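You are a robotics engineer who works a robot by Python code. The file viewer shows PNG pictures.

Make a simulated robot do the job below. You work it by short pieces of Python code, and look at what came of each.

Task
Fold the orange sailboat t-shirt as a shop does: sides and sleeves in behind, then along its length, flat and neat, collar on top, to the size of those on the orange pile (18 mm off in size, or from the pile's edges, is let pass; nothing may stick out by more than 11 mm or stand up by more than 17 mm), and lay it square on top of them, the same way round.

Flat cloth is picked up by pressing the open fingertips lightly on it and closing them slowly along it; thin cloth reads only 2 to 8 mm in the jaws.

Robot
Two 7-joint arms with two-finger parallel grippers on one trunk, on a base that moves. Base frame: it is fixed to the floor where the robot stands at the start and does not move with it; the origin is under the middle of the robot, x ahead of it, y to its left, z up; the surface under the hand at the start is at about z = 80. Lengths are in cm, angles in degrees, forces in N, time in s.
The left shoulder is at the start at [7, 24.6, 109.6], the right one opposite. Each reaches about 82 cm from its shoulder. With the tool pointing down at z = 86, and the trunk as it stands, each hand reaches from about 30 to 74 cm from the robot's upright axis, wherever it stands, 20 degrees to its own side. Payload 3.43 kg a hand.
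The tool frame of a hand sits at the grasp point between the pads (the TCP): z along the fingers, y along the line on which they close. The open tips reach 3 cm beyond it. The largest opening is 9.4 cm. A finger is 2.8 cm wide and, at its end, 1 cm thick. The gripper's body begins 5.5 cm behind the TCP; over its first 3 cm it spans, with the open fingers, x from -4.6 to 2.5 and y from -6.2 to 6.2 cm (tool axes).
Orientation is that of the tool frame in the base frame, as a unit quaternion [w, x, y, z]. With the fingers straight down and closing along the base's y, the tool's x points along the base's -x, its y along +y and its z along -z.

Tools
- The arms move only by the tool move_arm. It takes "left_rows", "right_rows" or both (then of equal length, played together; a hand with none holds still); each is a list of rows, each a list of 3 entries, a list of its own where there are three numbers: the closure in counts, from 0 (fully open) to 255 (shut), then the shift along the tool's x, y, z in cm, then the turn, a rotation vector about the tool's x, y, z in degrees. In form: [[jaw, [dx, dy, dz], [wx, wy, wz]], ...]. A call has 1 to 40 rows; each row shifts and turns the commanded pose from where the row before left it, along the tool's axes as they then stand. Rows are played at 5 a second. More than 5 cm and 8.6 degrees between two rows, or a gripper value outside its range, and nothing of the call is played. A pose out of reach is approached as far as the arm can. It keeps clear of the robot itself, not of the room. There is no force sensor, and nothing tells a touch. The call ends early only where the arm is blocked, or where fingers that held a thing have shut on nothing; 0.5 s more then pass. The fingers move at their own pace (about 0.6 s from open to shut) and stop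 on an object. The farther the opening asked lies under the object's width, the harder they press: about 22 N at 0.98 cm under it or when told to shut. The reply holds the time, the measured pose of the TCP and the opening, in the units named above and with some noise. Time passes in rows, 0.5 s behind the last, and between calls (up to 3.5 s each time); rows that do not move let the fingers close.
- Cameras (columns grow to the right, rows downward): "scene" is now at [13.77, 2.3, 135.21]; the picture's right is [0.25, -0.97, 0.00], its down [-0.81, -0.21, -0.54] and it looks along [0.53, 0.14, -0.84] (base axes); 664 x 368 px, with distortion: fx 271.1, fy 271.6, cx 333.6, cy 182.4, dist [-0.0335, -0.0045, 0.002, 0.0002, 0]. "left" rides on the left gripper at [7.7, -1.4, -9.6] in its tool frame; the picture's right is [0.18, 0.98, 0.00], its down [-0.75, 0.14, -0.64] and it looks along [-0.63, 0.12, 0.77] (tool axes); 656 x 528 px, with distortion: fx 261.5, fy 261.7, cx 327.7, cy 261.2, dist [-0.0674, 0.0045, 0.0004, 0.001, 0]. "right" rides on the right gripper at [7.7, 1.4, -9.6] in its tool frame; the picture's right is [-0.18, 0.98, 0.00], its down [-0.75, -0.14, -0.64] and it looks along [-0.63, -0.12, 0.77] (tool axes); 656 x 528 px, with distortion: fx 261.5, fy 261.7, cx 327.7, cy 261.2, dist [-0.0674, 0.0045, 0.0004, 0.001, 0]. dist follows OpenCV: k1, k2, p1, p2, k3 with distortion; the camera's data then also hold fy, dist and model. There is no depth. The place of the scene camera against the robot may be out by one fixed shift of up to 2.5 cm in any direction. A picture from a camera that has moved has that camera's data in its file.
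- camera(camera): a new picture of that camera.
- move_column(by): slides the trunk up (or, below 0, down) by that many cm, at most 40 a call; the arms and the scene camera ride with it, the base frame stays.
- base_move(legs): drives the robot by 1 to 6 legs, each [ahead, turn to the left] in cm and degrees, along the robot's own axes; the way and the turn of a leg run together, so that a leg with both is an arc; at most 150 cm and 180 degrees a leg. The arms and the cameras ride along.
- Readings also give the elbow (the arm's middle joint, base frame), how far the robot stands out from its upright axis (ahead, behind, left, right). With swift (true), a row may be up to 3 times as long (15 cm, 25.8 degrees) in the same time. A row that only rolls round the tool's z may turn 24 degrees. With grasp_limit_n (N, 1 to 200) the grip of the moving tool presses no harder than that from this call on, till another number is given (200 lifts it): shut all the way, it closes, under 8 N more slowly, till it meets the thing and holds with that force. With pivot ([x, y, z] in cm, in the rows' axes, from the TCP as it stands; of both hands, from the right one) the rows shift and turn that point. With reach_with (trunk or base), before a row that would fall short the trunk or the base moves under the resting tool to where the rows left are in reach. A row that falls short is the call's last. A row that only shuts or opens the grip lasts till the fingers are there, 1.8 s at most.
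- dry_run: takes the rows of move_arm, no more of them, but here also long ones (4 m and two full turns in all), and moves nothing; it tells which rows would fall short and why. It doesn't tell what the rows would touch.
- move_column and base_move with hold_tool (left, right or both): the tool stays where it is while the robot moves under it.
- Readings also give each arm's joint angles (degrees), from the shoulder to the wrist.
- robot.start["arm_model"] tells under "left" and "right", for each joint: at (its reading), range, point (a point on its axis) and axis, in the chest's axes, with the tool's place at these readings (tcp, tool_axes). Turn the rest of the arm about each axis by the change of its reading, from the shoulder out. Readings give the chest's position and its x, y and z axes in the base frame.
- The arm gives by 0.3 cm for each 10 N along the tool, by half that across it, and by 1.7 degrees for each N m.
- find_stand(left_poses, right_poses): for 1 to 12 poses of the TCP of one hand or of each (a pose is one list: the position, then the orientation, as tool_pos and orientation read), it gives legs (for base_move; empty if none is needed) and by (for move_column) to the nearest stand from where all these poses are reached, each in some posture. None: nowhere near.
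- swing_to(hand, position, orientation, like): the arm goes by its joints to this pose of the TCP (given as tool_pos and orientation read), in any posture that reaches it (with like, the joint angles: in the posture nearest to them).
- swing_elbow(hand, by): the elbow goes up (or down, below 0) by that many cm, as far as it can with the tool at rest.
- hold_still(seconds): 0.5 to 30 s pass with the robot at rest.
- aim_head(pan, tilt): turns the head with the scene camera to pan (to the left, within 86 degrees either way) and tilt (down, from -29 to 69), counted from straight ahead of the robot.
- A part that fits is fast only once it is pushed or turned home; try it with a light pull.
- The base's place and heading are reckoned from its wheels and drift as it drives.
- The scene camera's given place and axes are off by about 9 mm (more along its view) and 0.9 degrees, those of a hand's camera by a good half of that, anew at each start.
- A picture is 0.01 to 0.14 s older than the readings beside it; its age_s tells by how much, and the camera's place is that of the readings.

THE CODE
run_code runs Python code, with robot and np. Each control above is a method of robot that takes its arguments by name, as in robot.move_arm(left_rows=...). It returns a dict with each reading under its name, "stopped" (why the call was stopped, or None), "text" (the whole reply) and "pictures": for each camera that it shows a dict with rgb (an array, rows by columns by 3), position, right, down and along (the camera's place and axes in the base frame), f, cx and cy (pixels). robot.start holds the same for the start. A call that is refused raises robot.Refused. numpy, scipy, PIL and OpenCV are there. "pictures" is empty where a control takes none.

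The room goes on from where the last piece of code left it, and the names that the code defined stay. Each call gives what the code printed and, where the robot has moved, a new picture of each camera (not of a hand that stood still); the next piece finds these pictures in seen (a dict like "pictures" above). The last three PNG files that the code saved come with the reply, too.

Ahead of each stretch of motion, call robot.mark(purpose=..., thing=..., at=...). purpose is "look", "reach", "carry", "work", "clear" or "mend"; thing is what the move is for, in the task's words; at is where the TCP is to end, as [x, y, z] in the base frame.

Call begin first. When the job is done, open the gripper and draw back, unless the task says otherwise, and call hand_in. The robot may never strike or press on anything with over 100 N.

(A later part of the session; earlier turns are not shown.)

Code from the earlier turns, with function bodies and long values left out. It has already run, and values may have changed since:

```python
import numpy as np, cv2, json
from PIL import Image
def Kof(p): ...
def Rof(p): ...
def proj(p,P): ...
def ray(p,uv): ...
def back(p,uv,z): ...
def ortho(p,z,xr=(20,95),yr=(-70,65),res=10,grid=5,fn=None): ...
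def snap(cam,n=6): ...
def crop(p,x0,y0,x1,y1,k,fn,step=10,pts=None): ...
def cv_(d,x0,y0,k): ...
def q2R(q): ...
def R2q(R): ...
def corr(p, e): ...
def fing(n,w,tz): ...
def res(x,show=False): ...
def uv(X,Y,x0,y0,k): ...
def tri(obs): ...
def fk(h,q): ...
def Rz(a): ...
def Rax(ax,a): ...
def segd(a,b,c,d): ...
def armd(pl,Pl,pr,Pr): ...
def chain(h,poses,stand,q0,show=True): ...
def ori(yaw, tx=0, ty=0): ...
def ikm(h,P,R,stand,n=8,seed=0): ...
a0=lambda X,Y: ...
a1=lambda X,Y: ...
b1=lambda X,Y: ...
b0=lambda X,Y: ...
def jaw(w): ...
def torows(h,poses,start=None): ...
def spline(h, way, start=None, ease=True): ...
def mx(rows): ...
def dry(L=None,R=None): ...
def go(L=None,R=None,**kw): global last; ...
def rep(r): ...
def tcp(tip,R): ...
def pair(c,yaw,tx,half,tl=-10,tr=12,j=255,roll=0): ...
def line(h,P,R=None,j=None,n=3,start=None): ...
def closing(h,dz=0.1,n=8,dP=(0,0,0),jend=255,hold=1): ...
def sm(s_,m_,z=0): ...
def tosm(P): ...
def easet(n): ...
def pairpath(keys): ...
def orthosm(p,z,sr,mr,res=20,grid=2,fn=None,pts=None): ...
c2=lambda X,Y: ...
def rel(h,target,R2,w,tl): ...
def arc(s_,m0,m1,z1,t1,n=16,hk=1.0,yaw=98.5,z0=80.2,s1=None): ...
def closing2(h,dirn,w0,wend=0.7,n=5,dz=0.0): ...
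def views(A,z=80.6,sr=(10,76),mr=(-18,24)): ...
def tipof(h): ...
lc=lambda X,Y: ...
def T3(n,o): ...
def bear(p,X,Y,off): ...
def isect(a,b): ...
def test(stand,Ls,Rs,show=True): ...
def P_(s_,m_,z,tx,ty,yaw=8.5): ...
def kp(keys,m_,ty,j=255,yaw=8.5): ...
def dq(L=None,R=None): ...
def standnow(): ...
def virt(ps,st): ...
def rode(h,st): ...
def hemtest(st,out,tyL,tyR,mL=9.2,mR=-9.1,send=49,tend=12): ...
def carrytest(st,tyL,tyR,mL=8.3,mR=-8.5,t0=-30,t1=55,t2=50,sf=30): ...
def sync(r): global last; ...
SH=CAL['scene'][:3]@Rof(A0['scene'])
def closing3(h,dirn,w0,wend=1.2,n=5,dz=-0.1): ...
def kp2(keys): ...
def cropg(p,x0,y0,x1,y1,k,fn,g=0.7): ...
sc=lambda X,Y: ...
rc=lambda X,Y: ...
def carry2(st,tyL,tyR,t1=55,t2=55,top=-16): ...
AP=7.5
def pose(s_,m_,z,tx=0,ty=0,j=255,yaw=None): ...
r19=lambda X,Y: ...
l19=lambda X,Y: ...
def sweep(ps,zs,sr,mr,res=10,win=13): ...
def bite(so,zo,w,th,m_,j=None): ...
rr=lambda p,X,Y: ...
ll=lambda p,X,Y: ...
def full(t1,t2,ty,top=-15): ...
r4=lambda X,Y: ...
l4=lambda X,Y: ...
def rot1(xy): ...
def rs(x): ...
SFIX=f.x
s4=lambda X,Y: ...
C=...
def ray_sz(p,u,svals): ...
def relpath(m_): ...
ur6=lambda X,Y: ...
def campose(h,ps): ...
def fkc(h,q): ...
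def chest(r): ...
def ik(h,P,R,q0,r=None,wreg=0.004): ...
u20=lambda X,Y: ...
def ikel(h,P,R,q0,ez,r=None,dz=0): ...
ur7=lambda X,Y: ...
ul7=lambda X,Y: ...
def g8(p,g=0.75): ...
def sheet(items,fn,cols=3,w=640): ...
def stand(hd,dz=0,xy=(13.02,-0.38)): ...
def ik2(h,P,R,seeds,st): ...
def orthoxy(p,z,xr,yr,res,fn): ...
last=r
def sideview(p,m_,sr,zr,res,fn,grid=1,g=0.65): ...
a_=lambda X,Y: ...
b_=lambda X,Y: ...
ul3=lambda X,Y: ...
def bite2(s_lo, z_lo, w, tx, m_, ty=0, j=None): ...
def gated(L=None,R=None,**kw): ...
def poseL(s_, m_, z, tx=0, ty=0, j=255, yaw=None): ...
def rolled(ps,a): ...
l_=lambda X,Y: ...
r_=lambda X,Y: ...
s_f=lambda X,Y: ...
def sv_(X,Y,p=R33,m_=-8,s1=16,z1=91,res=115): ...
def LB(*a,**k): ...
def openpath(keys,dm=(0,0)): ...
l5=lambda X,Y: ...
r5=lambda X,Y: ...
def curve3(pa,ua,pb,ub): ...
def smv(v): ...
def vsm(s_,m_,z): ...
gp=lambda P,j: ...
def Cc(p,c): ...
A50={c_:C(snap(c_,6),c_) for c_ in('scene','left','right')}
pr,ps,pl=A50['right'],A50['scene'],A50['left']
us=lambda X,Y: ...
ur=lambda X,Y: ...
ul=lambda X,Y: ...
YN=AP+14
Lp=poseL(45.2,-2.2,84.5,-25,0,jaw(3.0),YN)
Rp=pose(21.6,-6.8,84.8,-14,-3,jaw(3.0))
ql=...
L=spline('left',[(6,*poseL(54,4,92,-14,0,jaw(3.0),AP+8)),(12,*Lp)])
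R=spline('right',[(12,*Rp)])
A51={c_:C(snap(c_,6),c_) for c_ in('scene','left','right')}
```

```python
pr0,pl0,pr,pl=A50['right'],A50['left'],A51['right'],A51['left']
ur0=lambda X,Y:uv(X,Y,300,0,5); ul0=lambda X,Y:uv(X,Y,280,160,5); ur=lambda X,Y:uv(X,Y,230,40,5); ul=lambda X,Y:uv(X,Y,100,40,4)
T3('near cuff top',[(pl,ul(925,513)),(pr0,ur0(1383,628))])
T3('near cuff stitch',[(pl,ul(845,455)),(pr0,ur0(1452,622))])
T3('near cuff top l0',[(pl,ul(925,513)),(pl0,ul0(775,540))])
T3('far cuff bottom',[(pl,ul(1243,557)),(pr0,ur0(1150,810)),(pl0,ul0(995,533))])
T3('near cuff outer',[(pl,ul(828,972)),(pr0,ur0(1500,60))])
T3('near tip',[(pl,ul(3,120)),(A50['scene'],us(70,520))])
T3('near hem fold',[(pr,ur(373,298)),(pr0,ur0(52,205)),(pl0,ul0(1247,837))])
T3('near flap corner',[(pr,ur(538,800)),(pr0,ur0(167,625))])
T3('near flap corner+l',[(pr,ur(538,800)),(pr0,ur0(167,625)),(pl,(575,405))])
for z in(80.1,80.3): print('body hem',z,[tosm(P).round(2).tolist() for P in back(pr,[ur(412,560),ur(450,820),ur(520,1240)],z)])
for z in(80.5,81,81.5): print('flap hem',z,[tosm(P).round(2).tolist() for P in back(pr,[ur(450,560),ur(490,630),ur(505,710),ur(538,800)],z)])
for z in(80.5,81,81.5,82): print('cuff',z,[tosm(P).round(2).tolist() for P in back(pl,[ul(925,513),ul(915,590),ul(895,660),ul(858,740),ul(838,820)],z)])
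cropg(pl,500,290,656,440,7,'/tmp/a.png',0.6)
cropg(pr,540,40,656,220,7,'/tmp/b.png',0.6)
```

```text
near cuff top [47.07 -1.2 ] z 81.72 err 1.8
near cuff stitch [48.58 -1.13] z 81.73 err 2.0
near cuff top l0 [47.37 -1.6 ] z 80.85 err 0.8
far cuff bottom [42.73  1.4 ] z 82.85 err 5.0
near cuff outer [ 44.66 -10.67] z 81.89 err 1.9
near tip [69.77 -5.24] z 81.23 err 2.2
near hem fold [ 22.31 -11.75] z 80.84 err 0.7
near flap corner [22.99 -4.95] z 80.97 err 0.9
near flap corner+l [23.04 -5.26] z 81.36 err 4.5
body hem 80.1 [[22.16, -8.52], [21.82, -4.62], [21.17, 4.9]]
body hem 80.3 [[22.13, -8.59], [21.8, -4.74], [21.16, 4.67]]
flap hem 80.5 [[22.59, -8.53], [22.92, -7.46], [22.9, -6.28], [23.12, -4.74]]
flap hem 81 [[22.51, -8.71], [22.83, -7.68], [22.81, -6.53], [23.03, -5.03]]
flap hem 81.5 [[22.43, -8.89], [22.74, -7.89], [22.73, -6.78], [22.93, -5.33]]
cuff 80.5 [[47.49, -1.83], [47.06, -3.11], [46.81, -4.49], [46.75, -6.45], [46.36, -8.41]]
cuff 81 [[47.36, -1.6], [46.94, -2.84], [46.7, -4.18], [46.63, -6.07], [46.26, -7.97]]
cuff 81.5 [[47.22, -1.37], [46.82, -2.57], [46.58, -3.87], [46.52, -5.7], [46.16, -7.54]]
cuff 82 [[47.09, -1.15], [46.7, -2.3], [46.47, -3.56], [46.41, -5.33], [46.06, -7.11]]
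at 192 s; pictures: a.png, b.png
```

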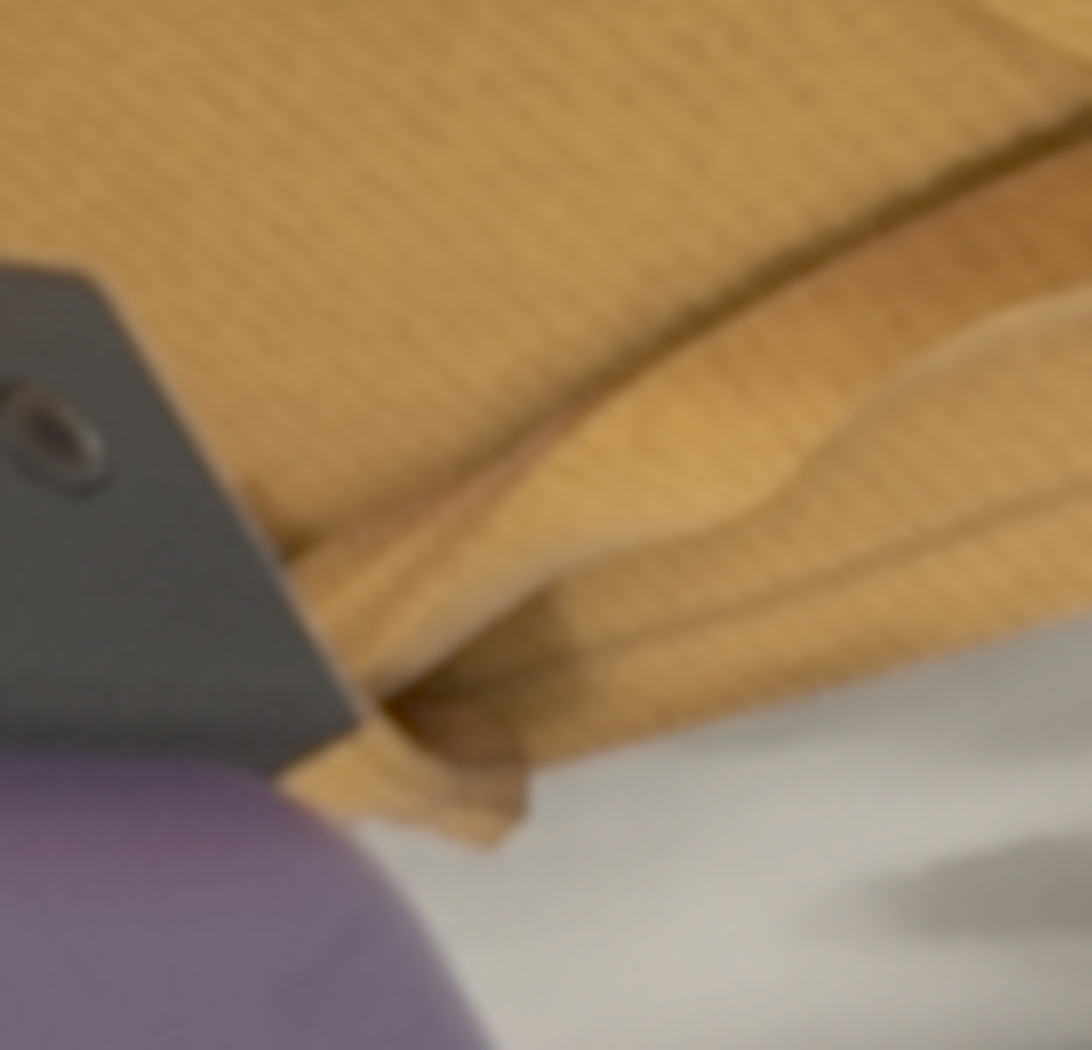

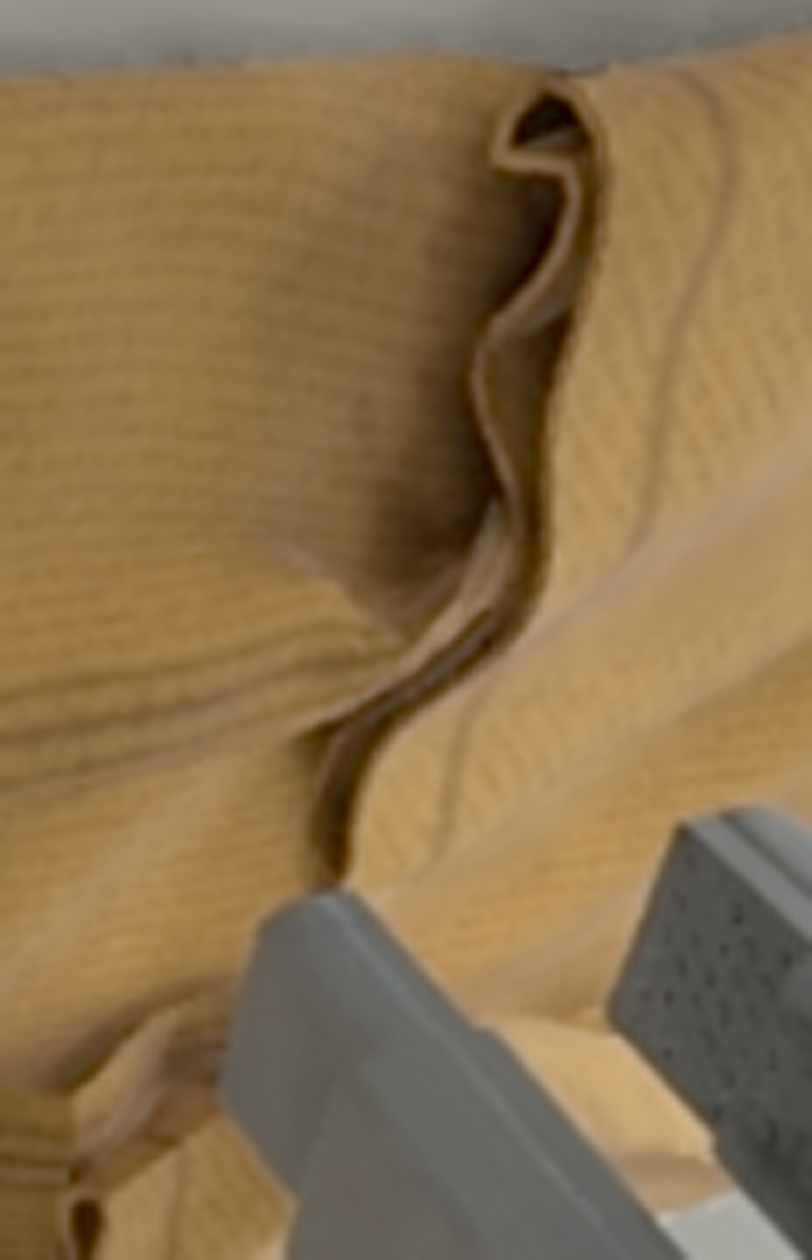

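```python
def bite3(s_lo,m_lo,z_lo,w,tx,ty=0,yaw=None,j=None,roll=0):
    # pose from the middle of the lower pad's front edge
    R=ori(AP if yaw is None else yaw,tx,ty); y=R[:,1]*np.sign(R[2,1])
    T=sm(s_lo,m_lo,z_lo)+y*w/2
    return (T-3*R[:,2],R@Rax([0,0,1],roll),jaw(w) if j is None else j)
def along(s0,m0,d,yaw): a=np.radians(yaw-AP); return (s0+d*np.cos(a),m0-d*np.sin(a))
cl=lambda d,z,w,tx=-28,j=None:bite3(*along(46.95,-2.7,d,YN),z,w,tx,0,YN,j,180)
cr=lambda s_,z,w,tx=-22,j=None:bite3(s_,-6.45,z,w,tx,-2,AP,j)
L=spline('left',[(4,*cl(-1.0,81.2,3.0)),(5,*cl(-0.7,80.85,3.0)),(8,*cl(1.1,80.85,2.6))])
R=spline('right',[(4,*cr(22.1,81.1,3.0)),(5,*cr(22.3,80.7,3.0)),(8,*cr(24.0,80.7,2.6))])
print(min((R[4][0]+R[4][1]@np.array([x,y,-5.5]))[2] for x in(-4.6,2.5) for y in(-6.2,6.2)))
robot.mark(purpose="mend",thing="near sleeve and side of the t-shirt",at=[float(v) for v in L[-1][0]])
r=gated(L,R)
A52={c_:C(snap(c_,5),c_) for c_ in('left','right')}
cropg(A52['left'],220,90,440,310,5,'/tmp/a.png',0.6)
cropg(A52['right'],220,90,440,310,5,'/tmp/b.png',0.6)
```

```text
86.71528711486638
every row is in reach {'left': (np.float64(1.05), np.float64(0.94)), 'right': (np.float64(1.16), np.float64(2.54))}
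t 194.4 stopped None chest [13.01, -0.4, 109.64]
left [53.98  2.59 84.14] off [-0.05 -0.01  0.03] [-0.1  0.1  0.1] w 2.55 q [112.3, 3.5, 52.4, 93.8, -30.0, -99.6, -51.0] elbow [49.0, 21.4, 119.0]
right [ 53.53 -21.43  83.92] off [ 0.03 -0.07 -0.05] [-0.1  0.1  0. ] w 2.44 q [76.7, 67.7, 90.5, 120.3, -62.0, -78.8, 60.5] elbow [30.2, -51.8, 106.5]
at 194 s; pictures: scene, right, left, a.png, b.png
```

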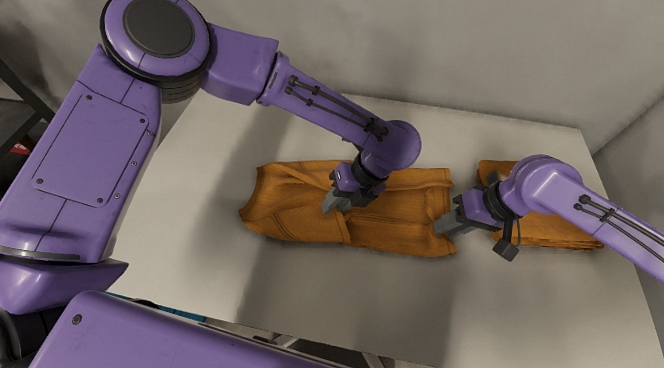

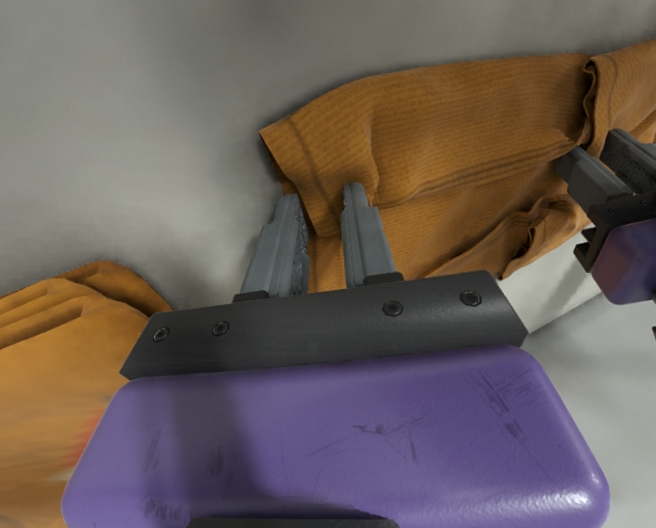

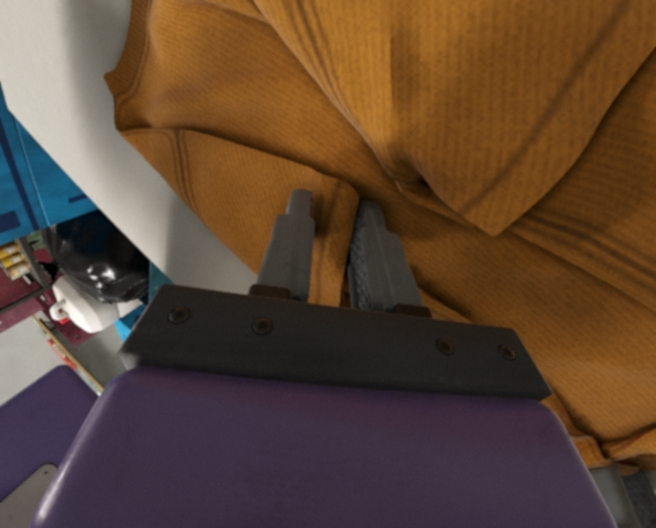

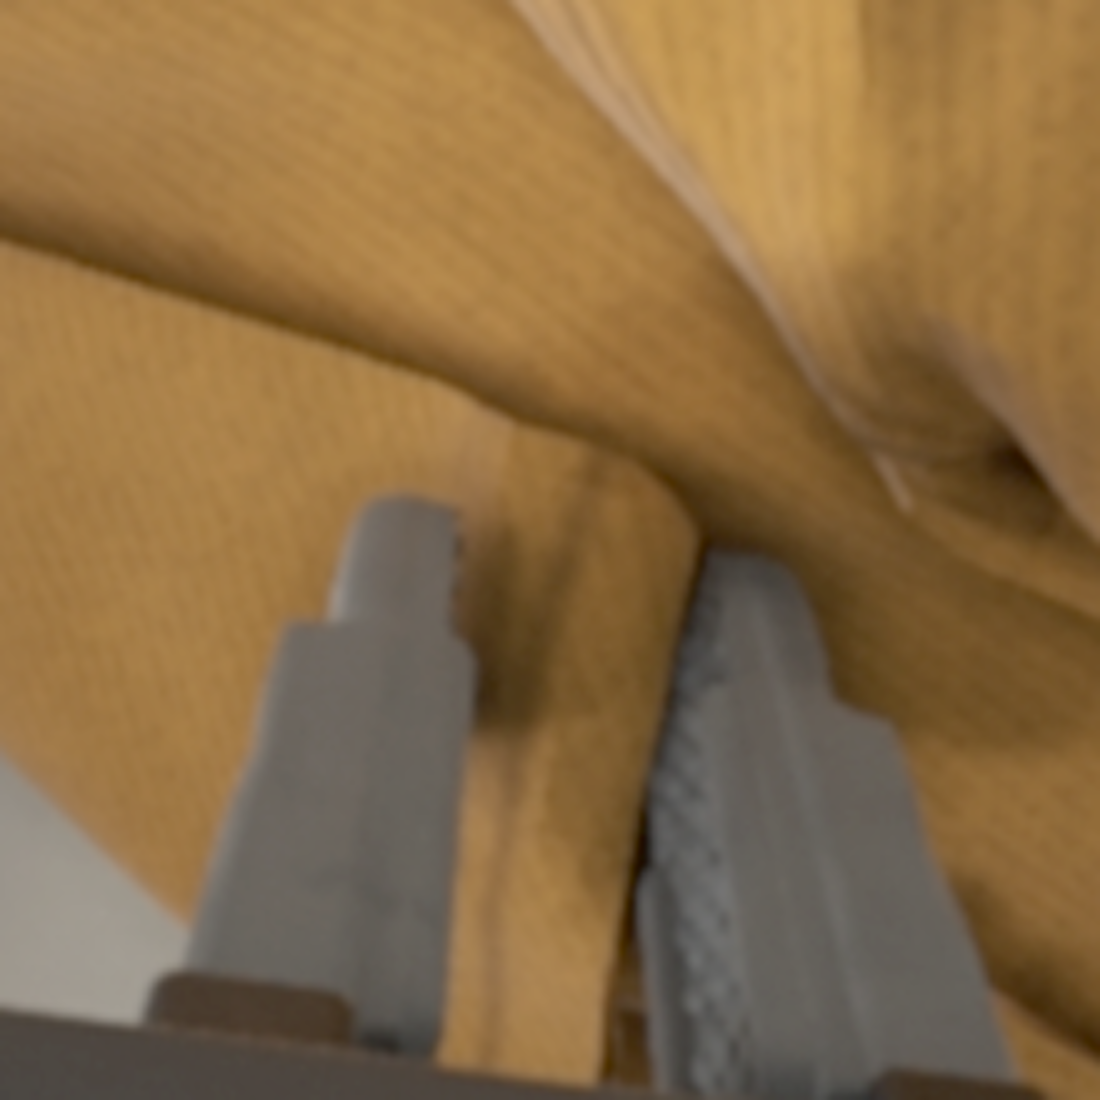

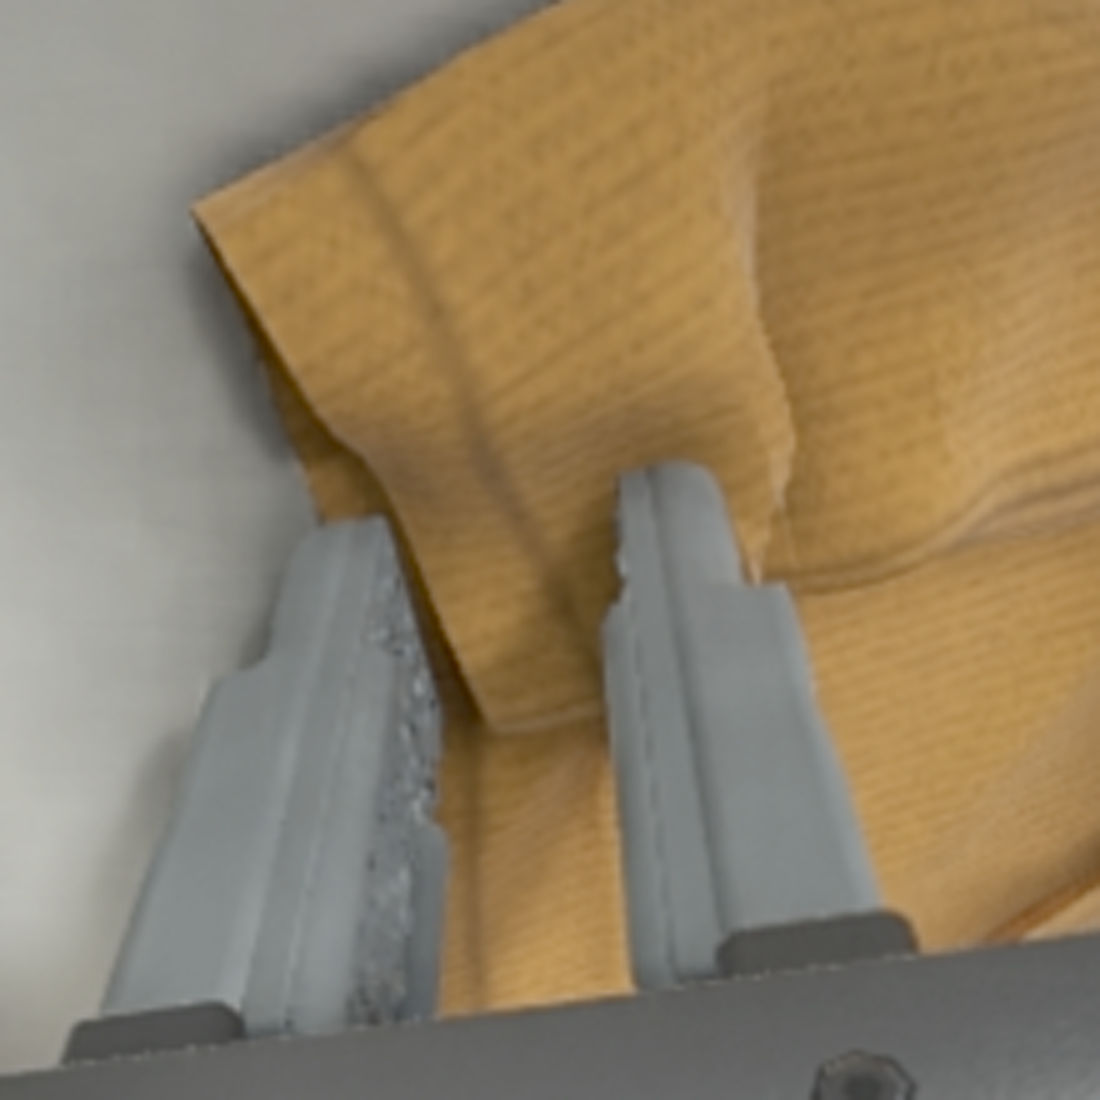

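```python
L=[cl(1.1,80.7,2.6,-23),cl(1.15,80.55,2.5,-18),cl(1.2,80.55,2.0,-18),cl(1.3,80.55,1.5,-18),cl(1.4,80.6,1.0,-18),cl(1.45,80.7,0.3,-18,255),cl(1.45,80.7,0.3,-18,255),cl(1.45,80.7,0.3,-18,255)]
R=[cr(24.0,80.55,2.5,-18),cr(24.1,80.45,2.4,-14),cr(24.2,80.45,2.0,-14),cr(24.3,80.45,1.5,-14),cr(24.4,80.5,1.0,-14),cr(24.45,80.6,0.3,-14,255),cr(24.45,80.6,0.3,-14,255),cr(24.45,80.6,0.3,-14,255)]
L+=spline('left',[(4,*cl(1.6,83.2,0.3,-18,255))],start=L[-1]); R+=spline('right',[(4,*cr(23.8,82.6,0.3,-18,255))],start=R[-1])
r=gated(L,R)
A53={c_:C(snap(c_,5),c_) for c_ in('left','right')}
cropg(A53['left'],180,60,480,310,4,'/tmp/a.png',0.6)
cropg(A53['right'],200,60,500,310,4,'/tmp/b.png',0.6)
cropg(A53['right'],500,20,656,240,6,'/tmp/c.png',0.6)
```

```text
every row is in reach {'left': (np.float64(0.92), np.float64(5.0)), 'right': (np.float64(0.78), np.float64(4.0))}
t 197.3 stopped None chest [13.02, -0.39, 109.56]
left [54.05  2.57 86.11] off [ 0.01 -0.    0.01] [-0.   0.1 -0.2] w 0.39 q [115.1, 11.7, 56.1, 101.8, -37.2, -92.1, -52.4] elbow [48.5, 25.5, 120.3]
right [ 53.65 -22.46  85.49] off [ 0.01 -0.04 -0.01] [-0.4  0.3 -0.3] w 0.34 q [79.1, 67.9, 91.4, 121.3, -61.1, -85.0, 65.3] elbow [30.2, -51.9, 107.1]
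at 198 s; pictures: scene, right, left, a.png, b.png, c.png
```

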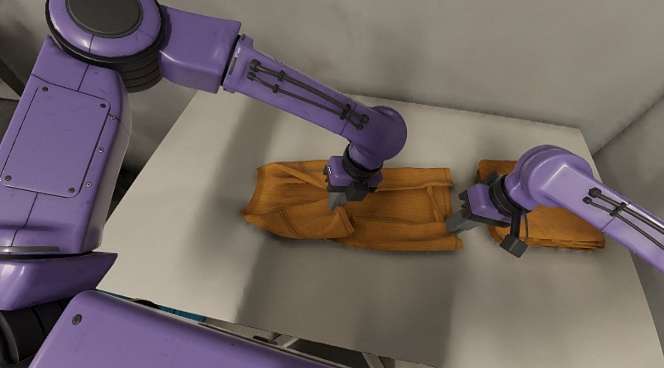

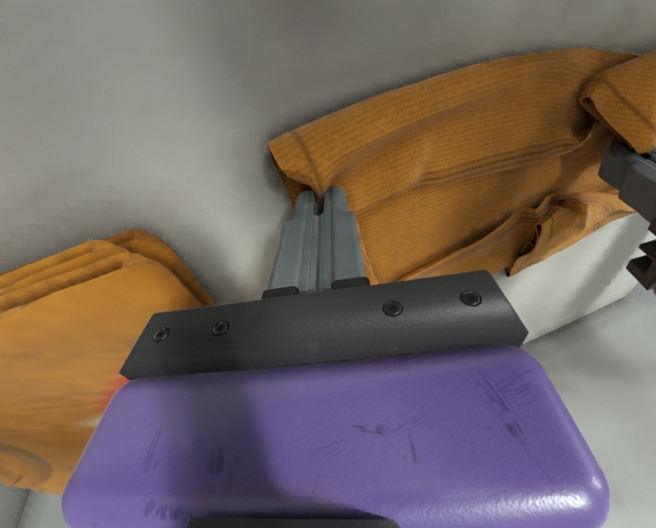

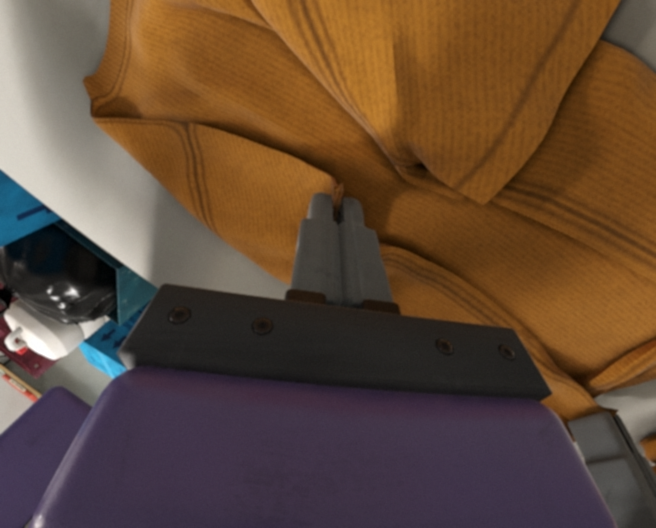

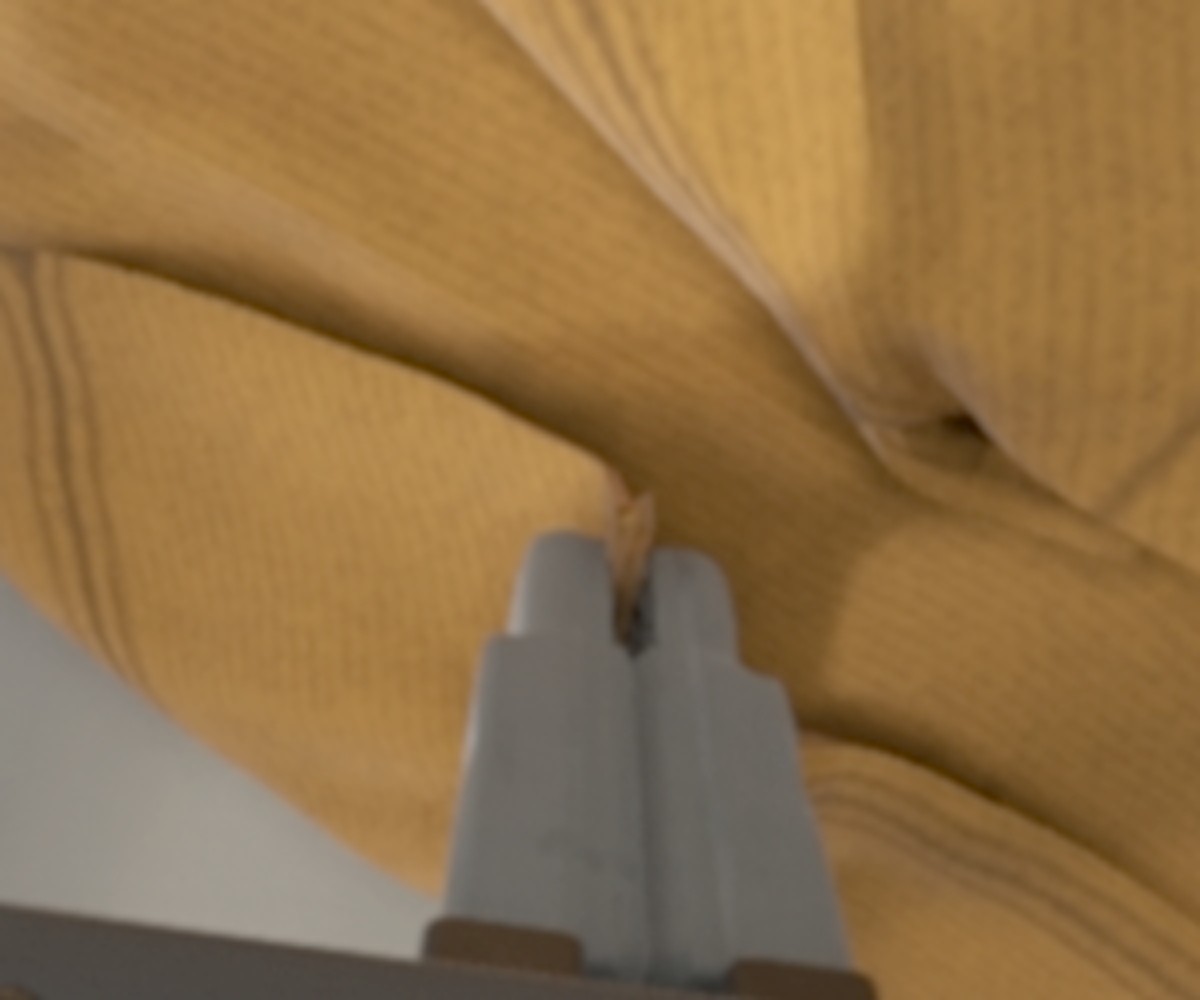

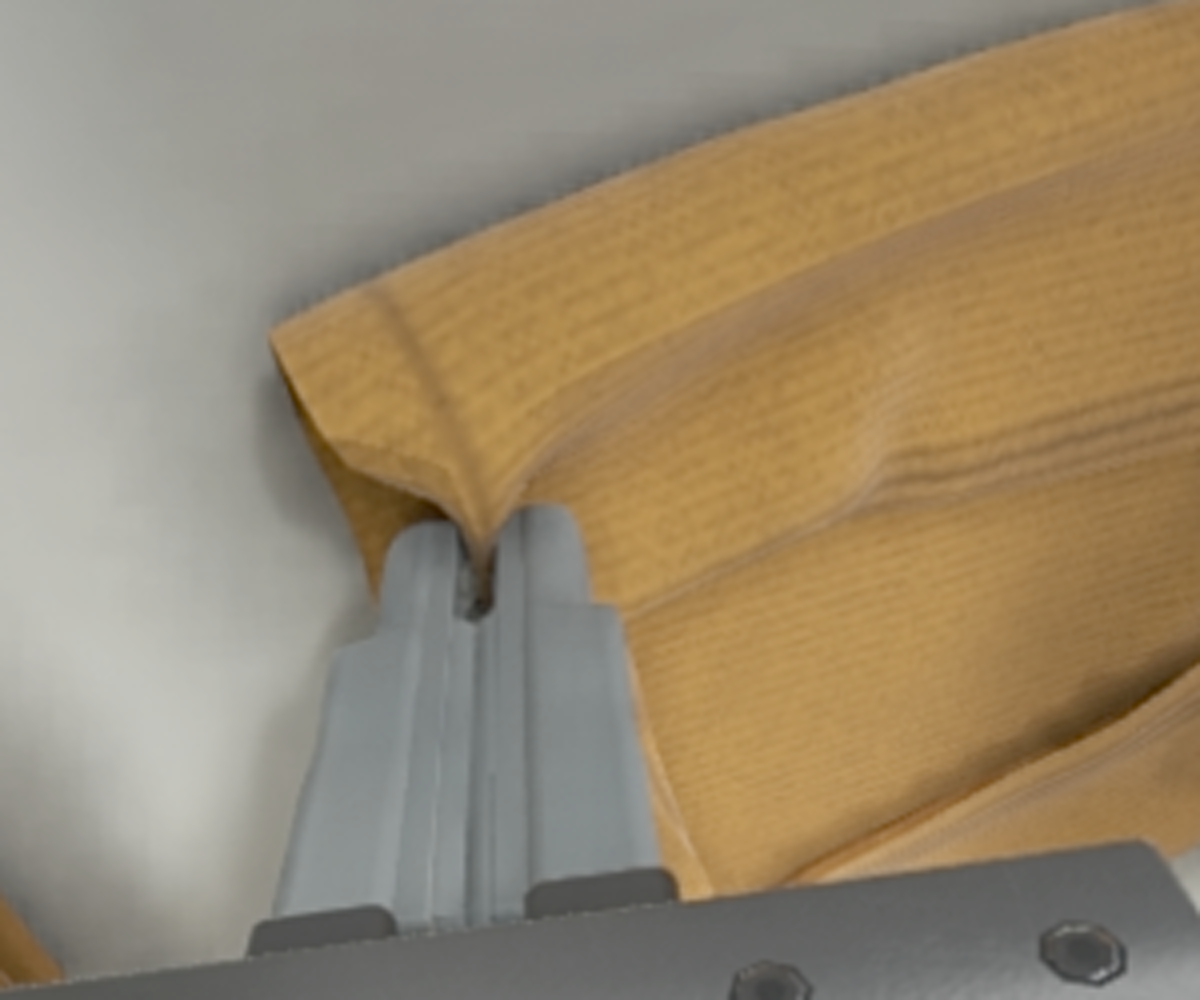

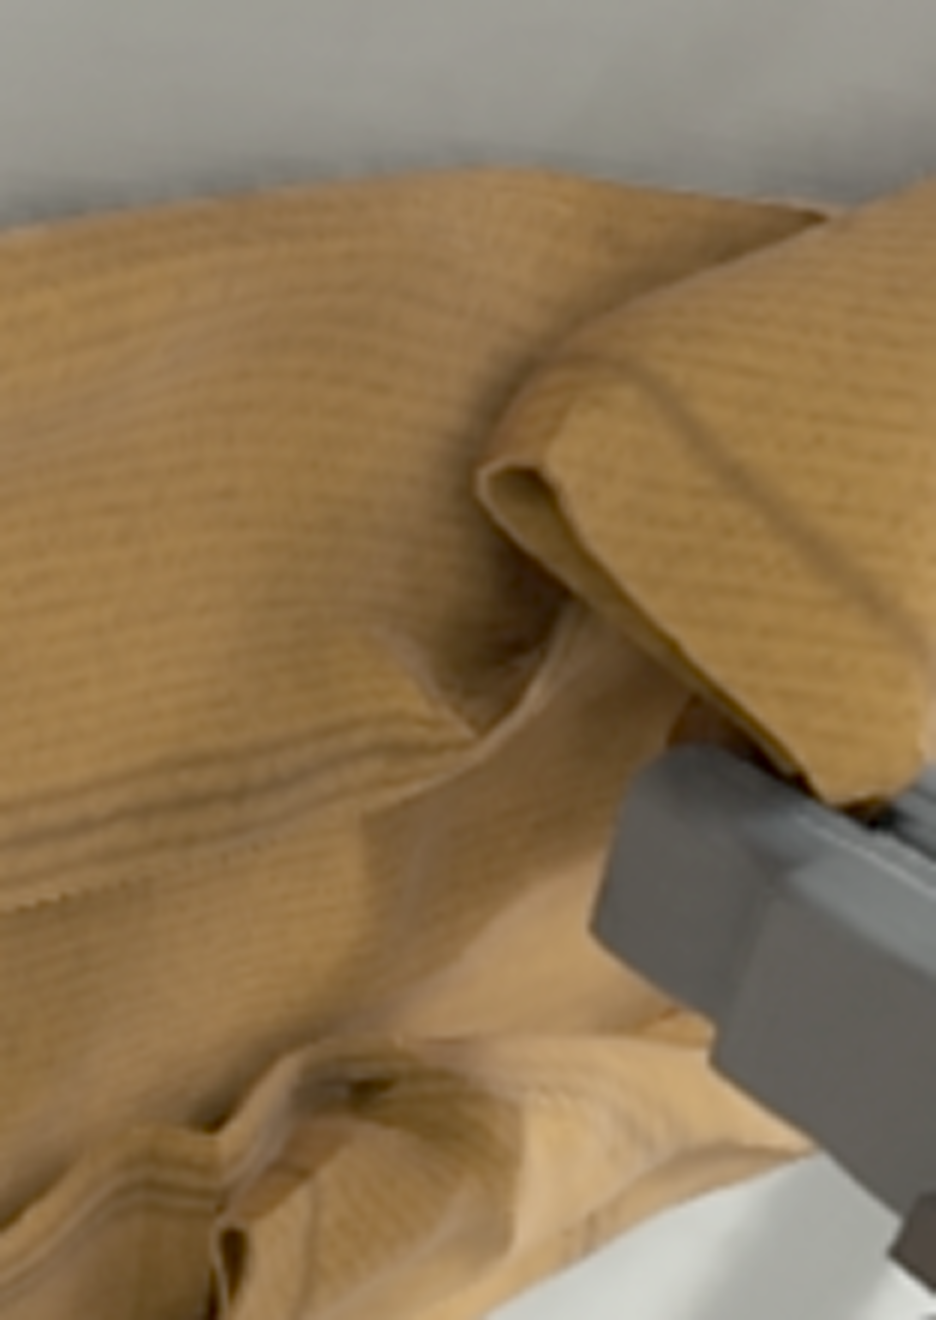

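```python
L=spline('left',[(5,*poseL(52,-5,90,-14,-10,255,AP+40)),(10,*poseL(56,-11.5,95.3,0,-22,255,AP+70)),(15,*poseL(56.7,-21,92.2,18,-22,255,AP+80))])
R=spline('right',[(8,*pose(23.3,-7.5,84.2,-16,0)),(15,*pose(23.0,-9.2,85.0,-16,8))])
robot.mark(purpose="mend",thing="near sleeve and side of the t-shirt",at=[float(v) for v in L[-1][0]])
r=gated(L,R)
A54={c_:C(snap(c_,5),c_) for c_ in('scene','left','right')}
sheet([(54,'left'),(54,'right')],'/tmp/b.png',cols=2,w=950)
cropg(A54['scene'],200,140,480,290,6,'/tmp/a.png',0.6)
```

```text
left hand would fall short: row 13, 14, 15 (row 13: joint 4 at its end (1 is at the shoulder); short by 0.7 cm and 1.0 degrees; the last pose is in reach with the trunk moved by -20.0 cm {'left': (np.float64(2.57), np.float64(7.6)), 'right': (np.float64(0.29), np.float64(1.28))}
Traceback (most recent call last):
  File "code157", line 4, in <module>
    r=gated(L,R)
  File "code105", line 3, in gated
    if not t.startswith('every row'): raise RuntimeError('not in reach')
                                      ^^^^^^^^^^^^^^^^^^^^^^^^^^^^^^^^^^
RuntimeError: not in reach
at 198 s; pictures: scene
```

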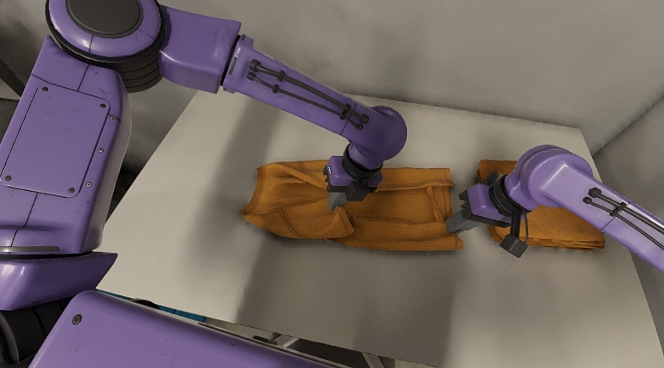

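```python
L=spline('left',[(5,*poseL(52,-5,90,-14,-10,255,AP+40)),(10,*poseL(56,-11.5,95.3,-8,-22,255,AP+68)),(15,*poseL(56.7,-21,92.2,-8,-24,255,AP+75))])
r=gated(L,R)
A54={c_:C(snap(c_,5),c_) for c_ in('scene','left','right')}
sheet([(54,'left'),(54,'right')],'/tmp/b.png',cols=2,w=950)
cropg(A54['scene'],200,140,480,290,6,'/tmp/a.png',0.6)
```

```text
every row is in reach {'left': (np.float64(2.38), np.float64(6.48)), 'right': (np.float64(0.29), np.float64(1.28))}
t 201.0 stopped None chest [13.02, -0.38, 109.62]
left [35.18  7.86 94.95] off [0.04 0.03 0.04] [ 0.3  0.1 -0. ] w 0.39 q [152.5, 8.7, 60.9, 137.7, -12.9, -81.5, 14.6] elbow [36.3, 24.7, 134.7]
right [ 51.58 -23.56  87.8 ] off [ 0.04 -0.02 -0.06] [-0.3  0.2 -0.1] w 0.34 q [84.5, 66.7, 89.7, 119.5, -46.9, -99.0, 69.5] elbow [30.9, -51.7, 108.3]
at 201 s; pictures: scene, right, left, b.png, a.png
```

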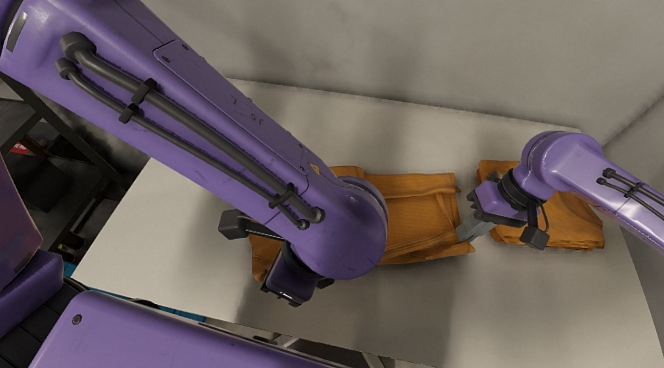

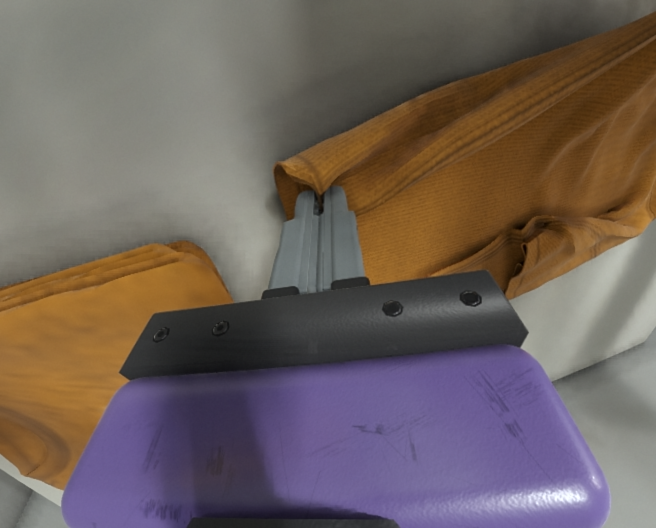

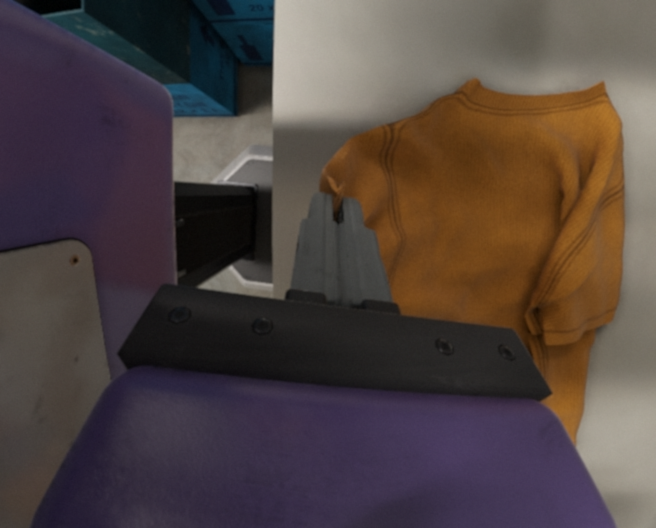

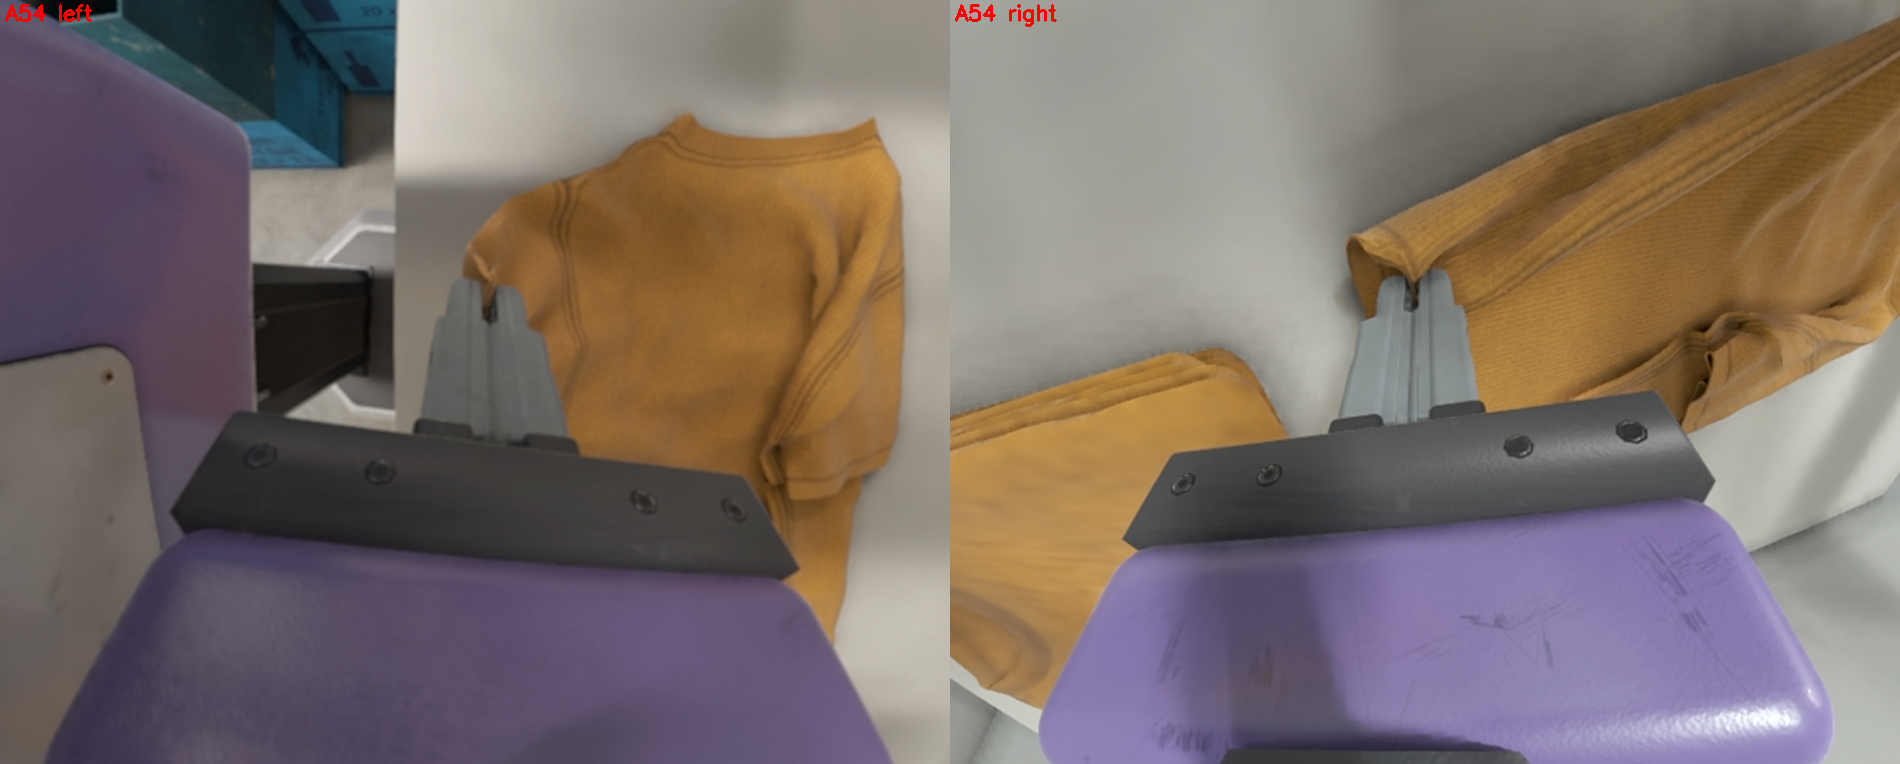

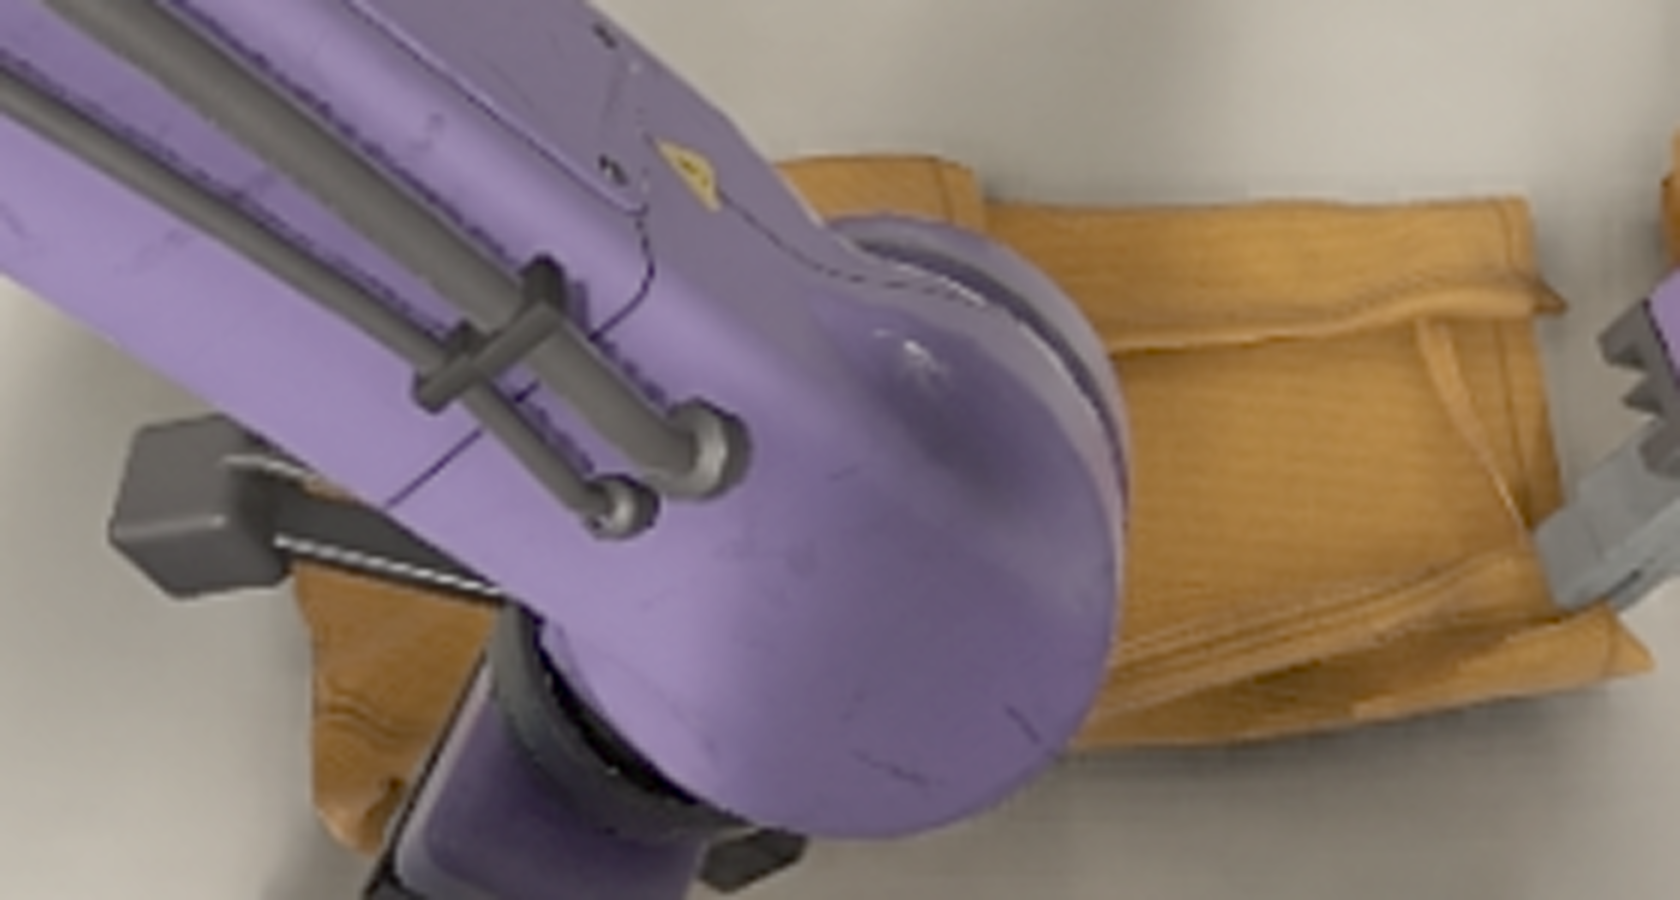

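```python
o1=orthosm(A54['left'],80.5,(36,74),(-20,14),res=26)
o2=orthosm(A54['scene'],80.5,(16,44),(-20,14),res=26)
Image.fromarray(np.hstack([o1,o2])).save('/tmp/a.png')
for z in(80.3,81,81.8): print(z,[tosm(P).round(1).tolist() for P in back(A54['left'],[(475,79),(604,82),(538,95)],z)])
```

```text
80.3 [[67.1, -7.8], [66.5, 4.5], [65.5, -1.9]]
81 [[66.8, -8.1], [66.2, 3.9], [65.3, -2.4]]
81.8 [[66.6, -8.5], [66.0, 3.1], [65.0, -3.0]]
at 201 s; pictures: a.png
```

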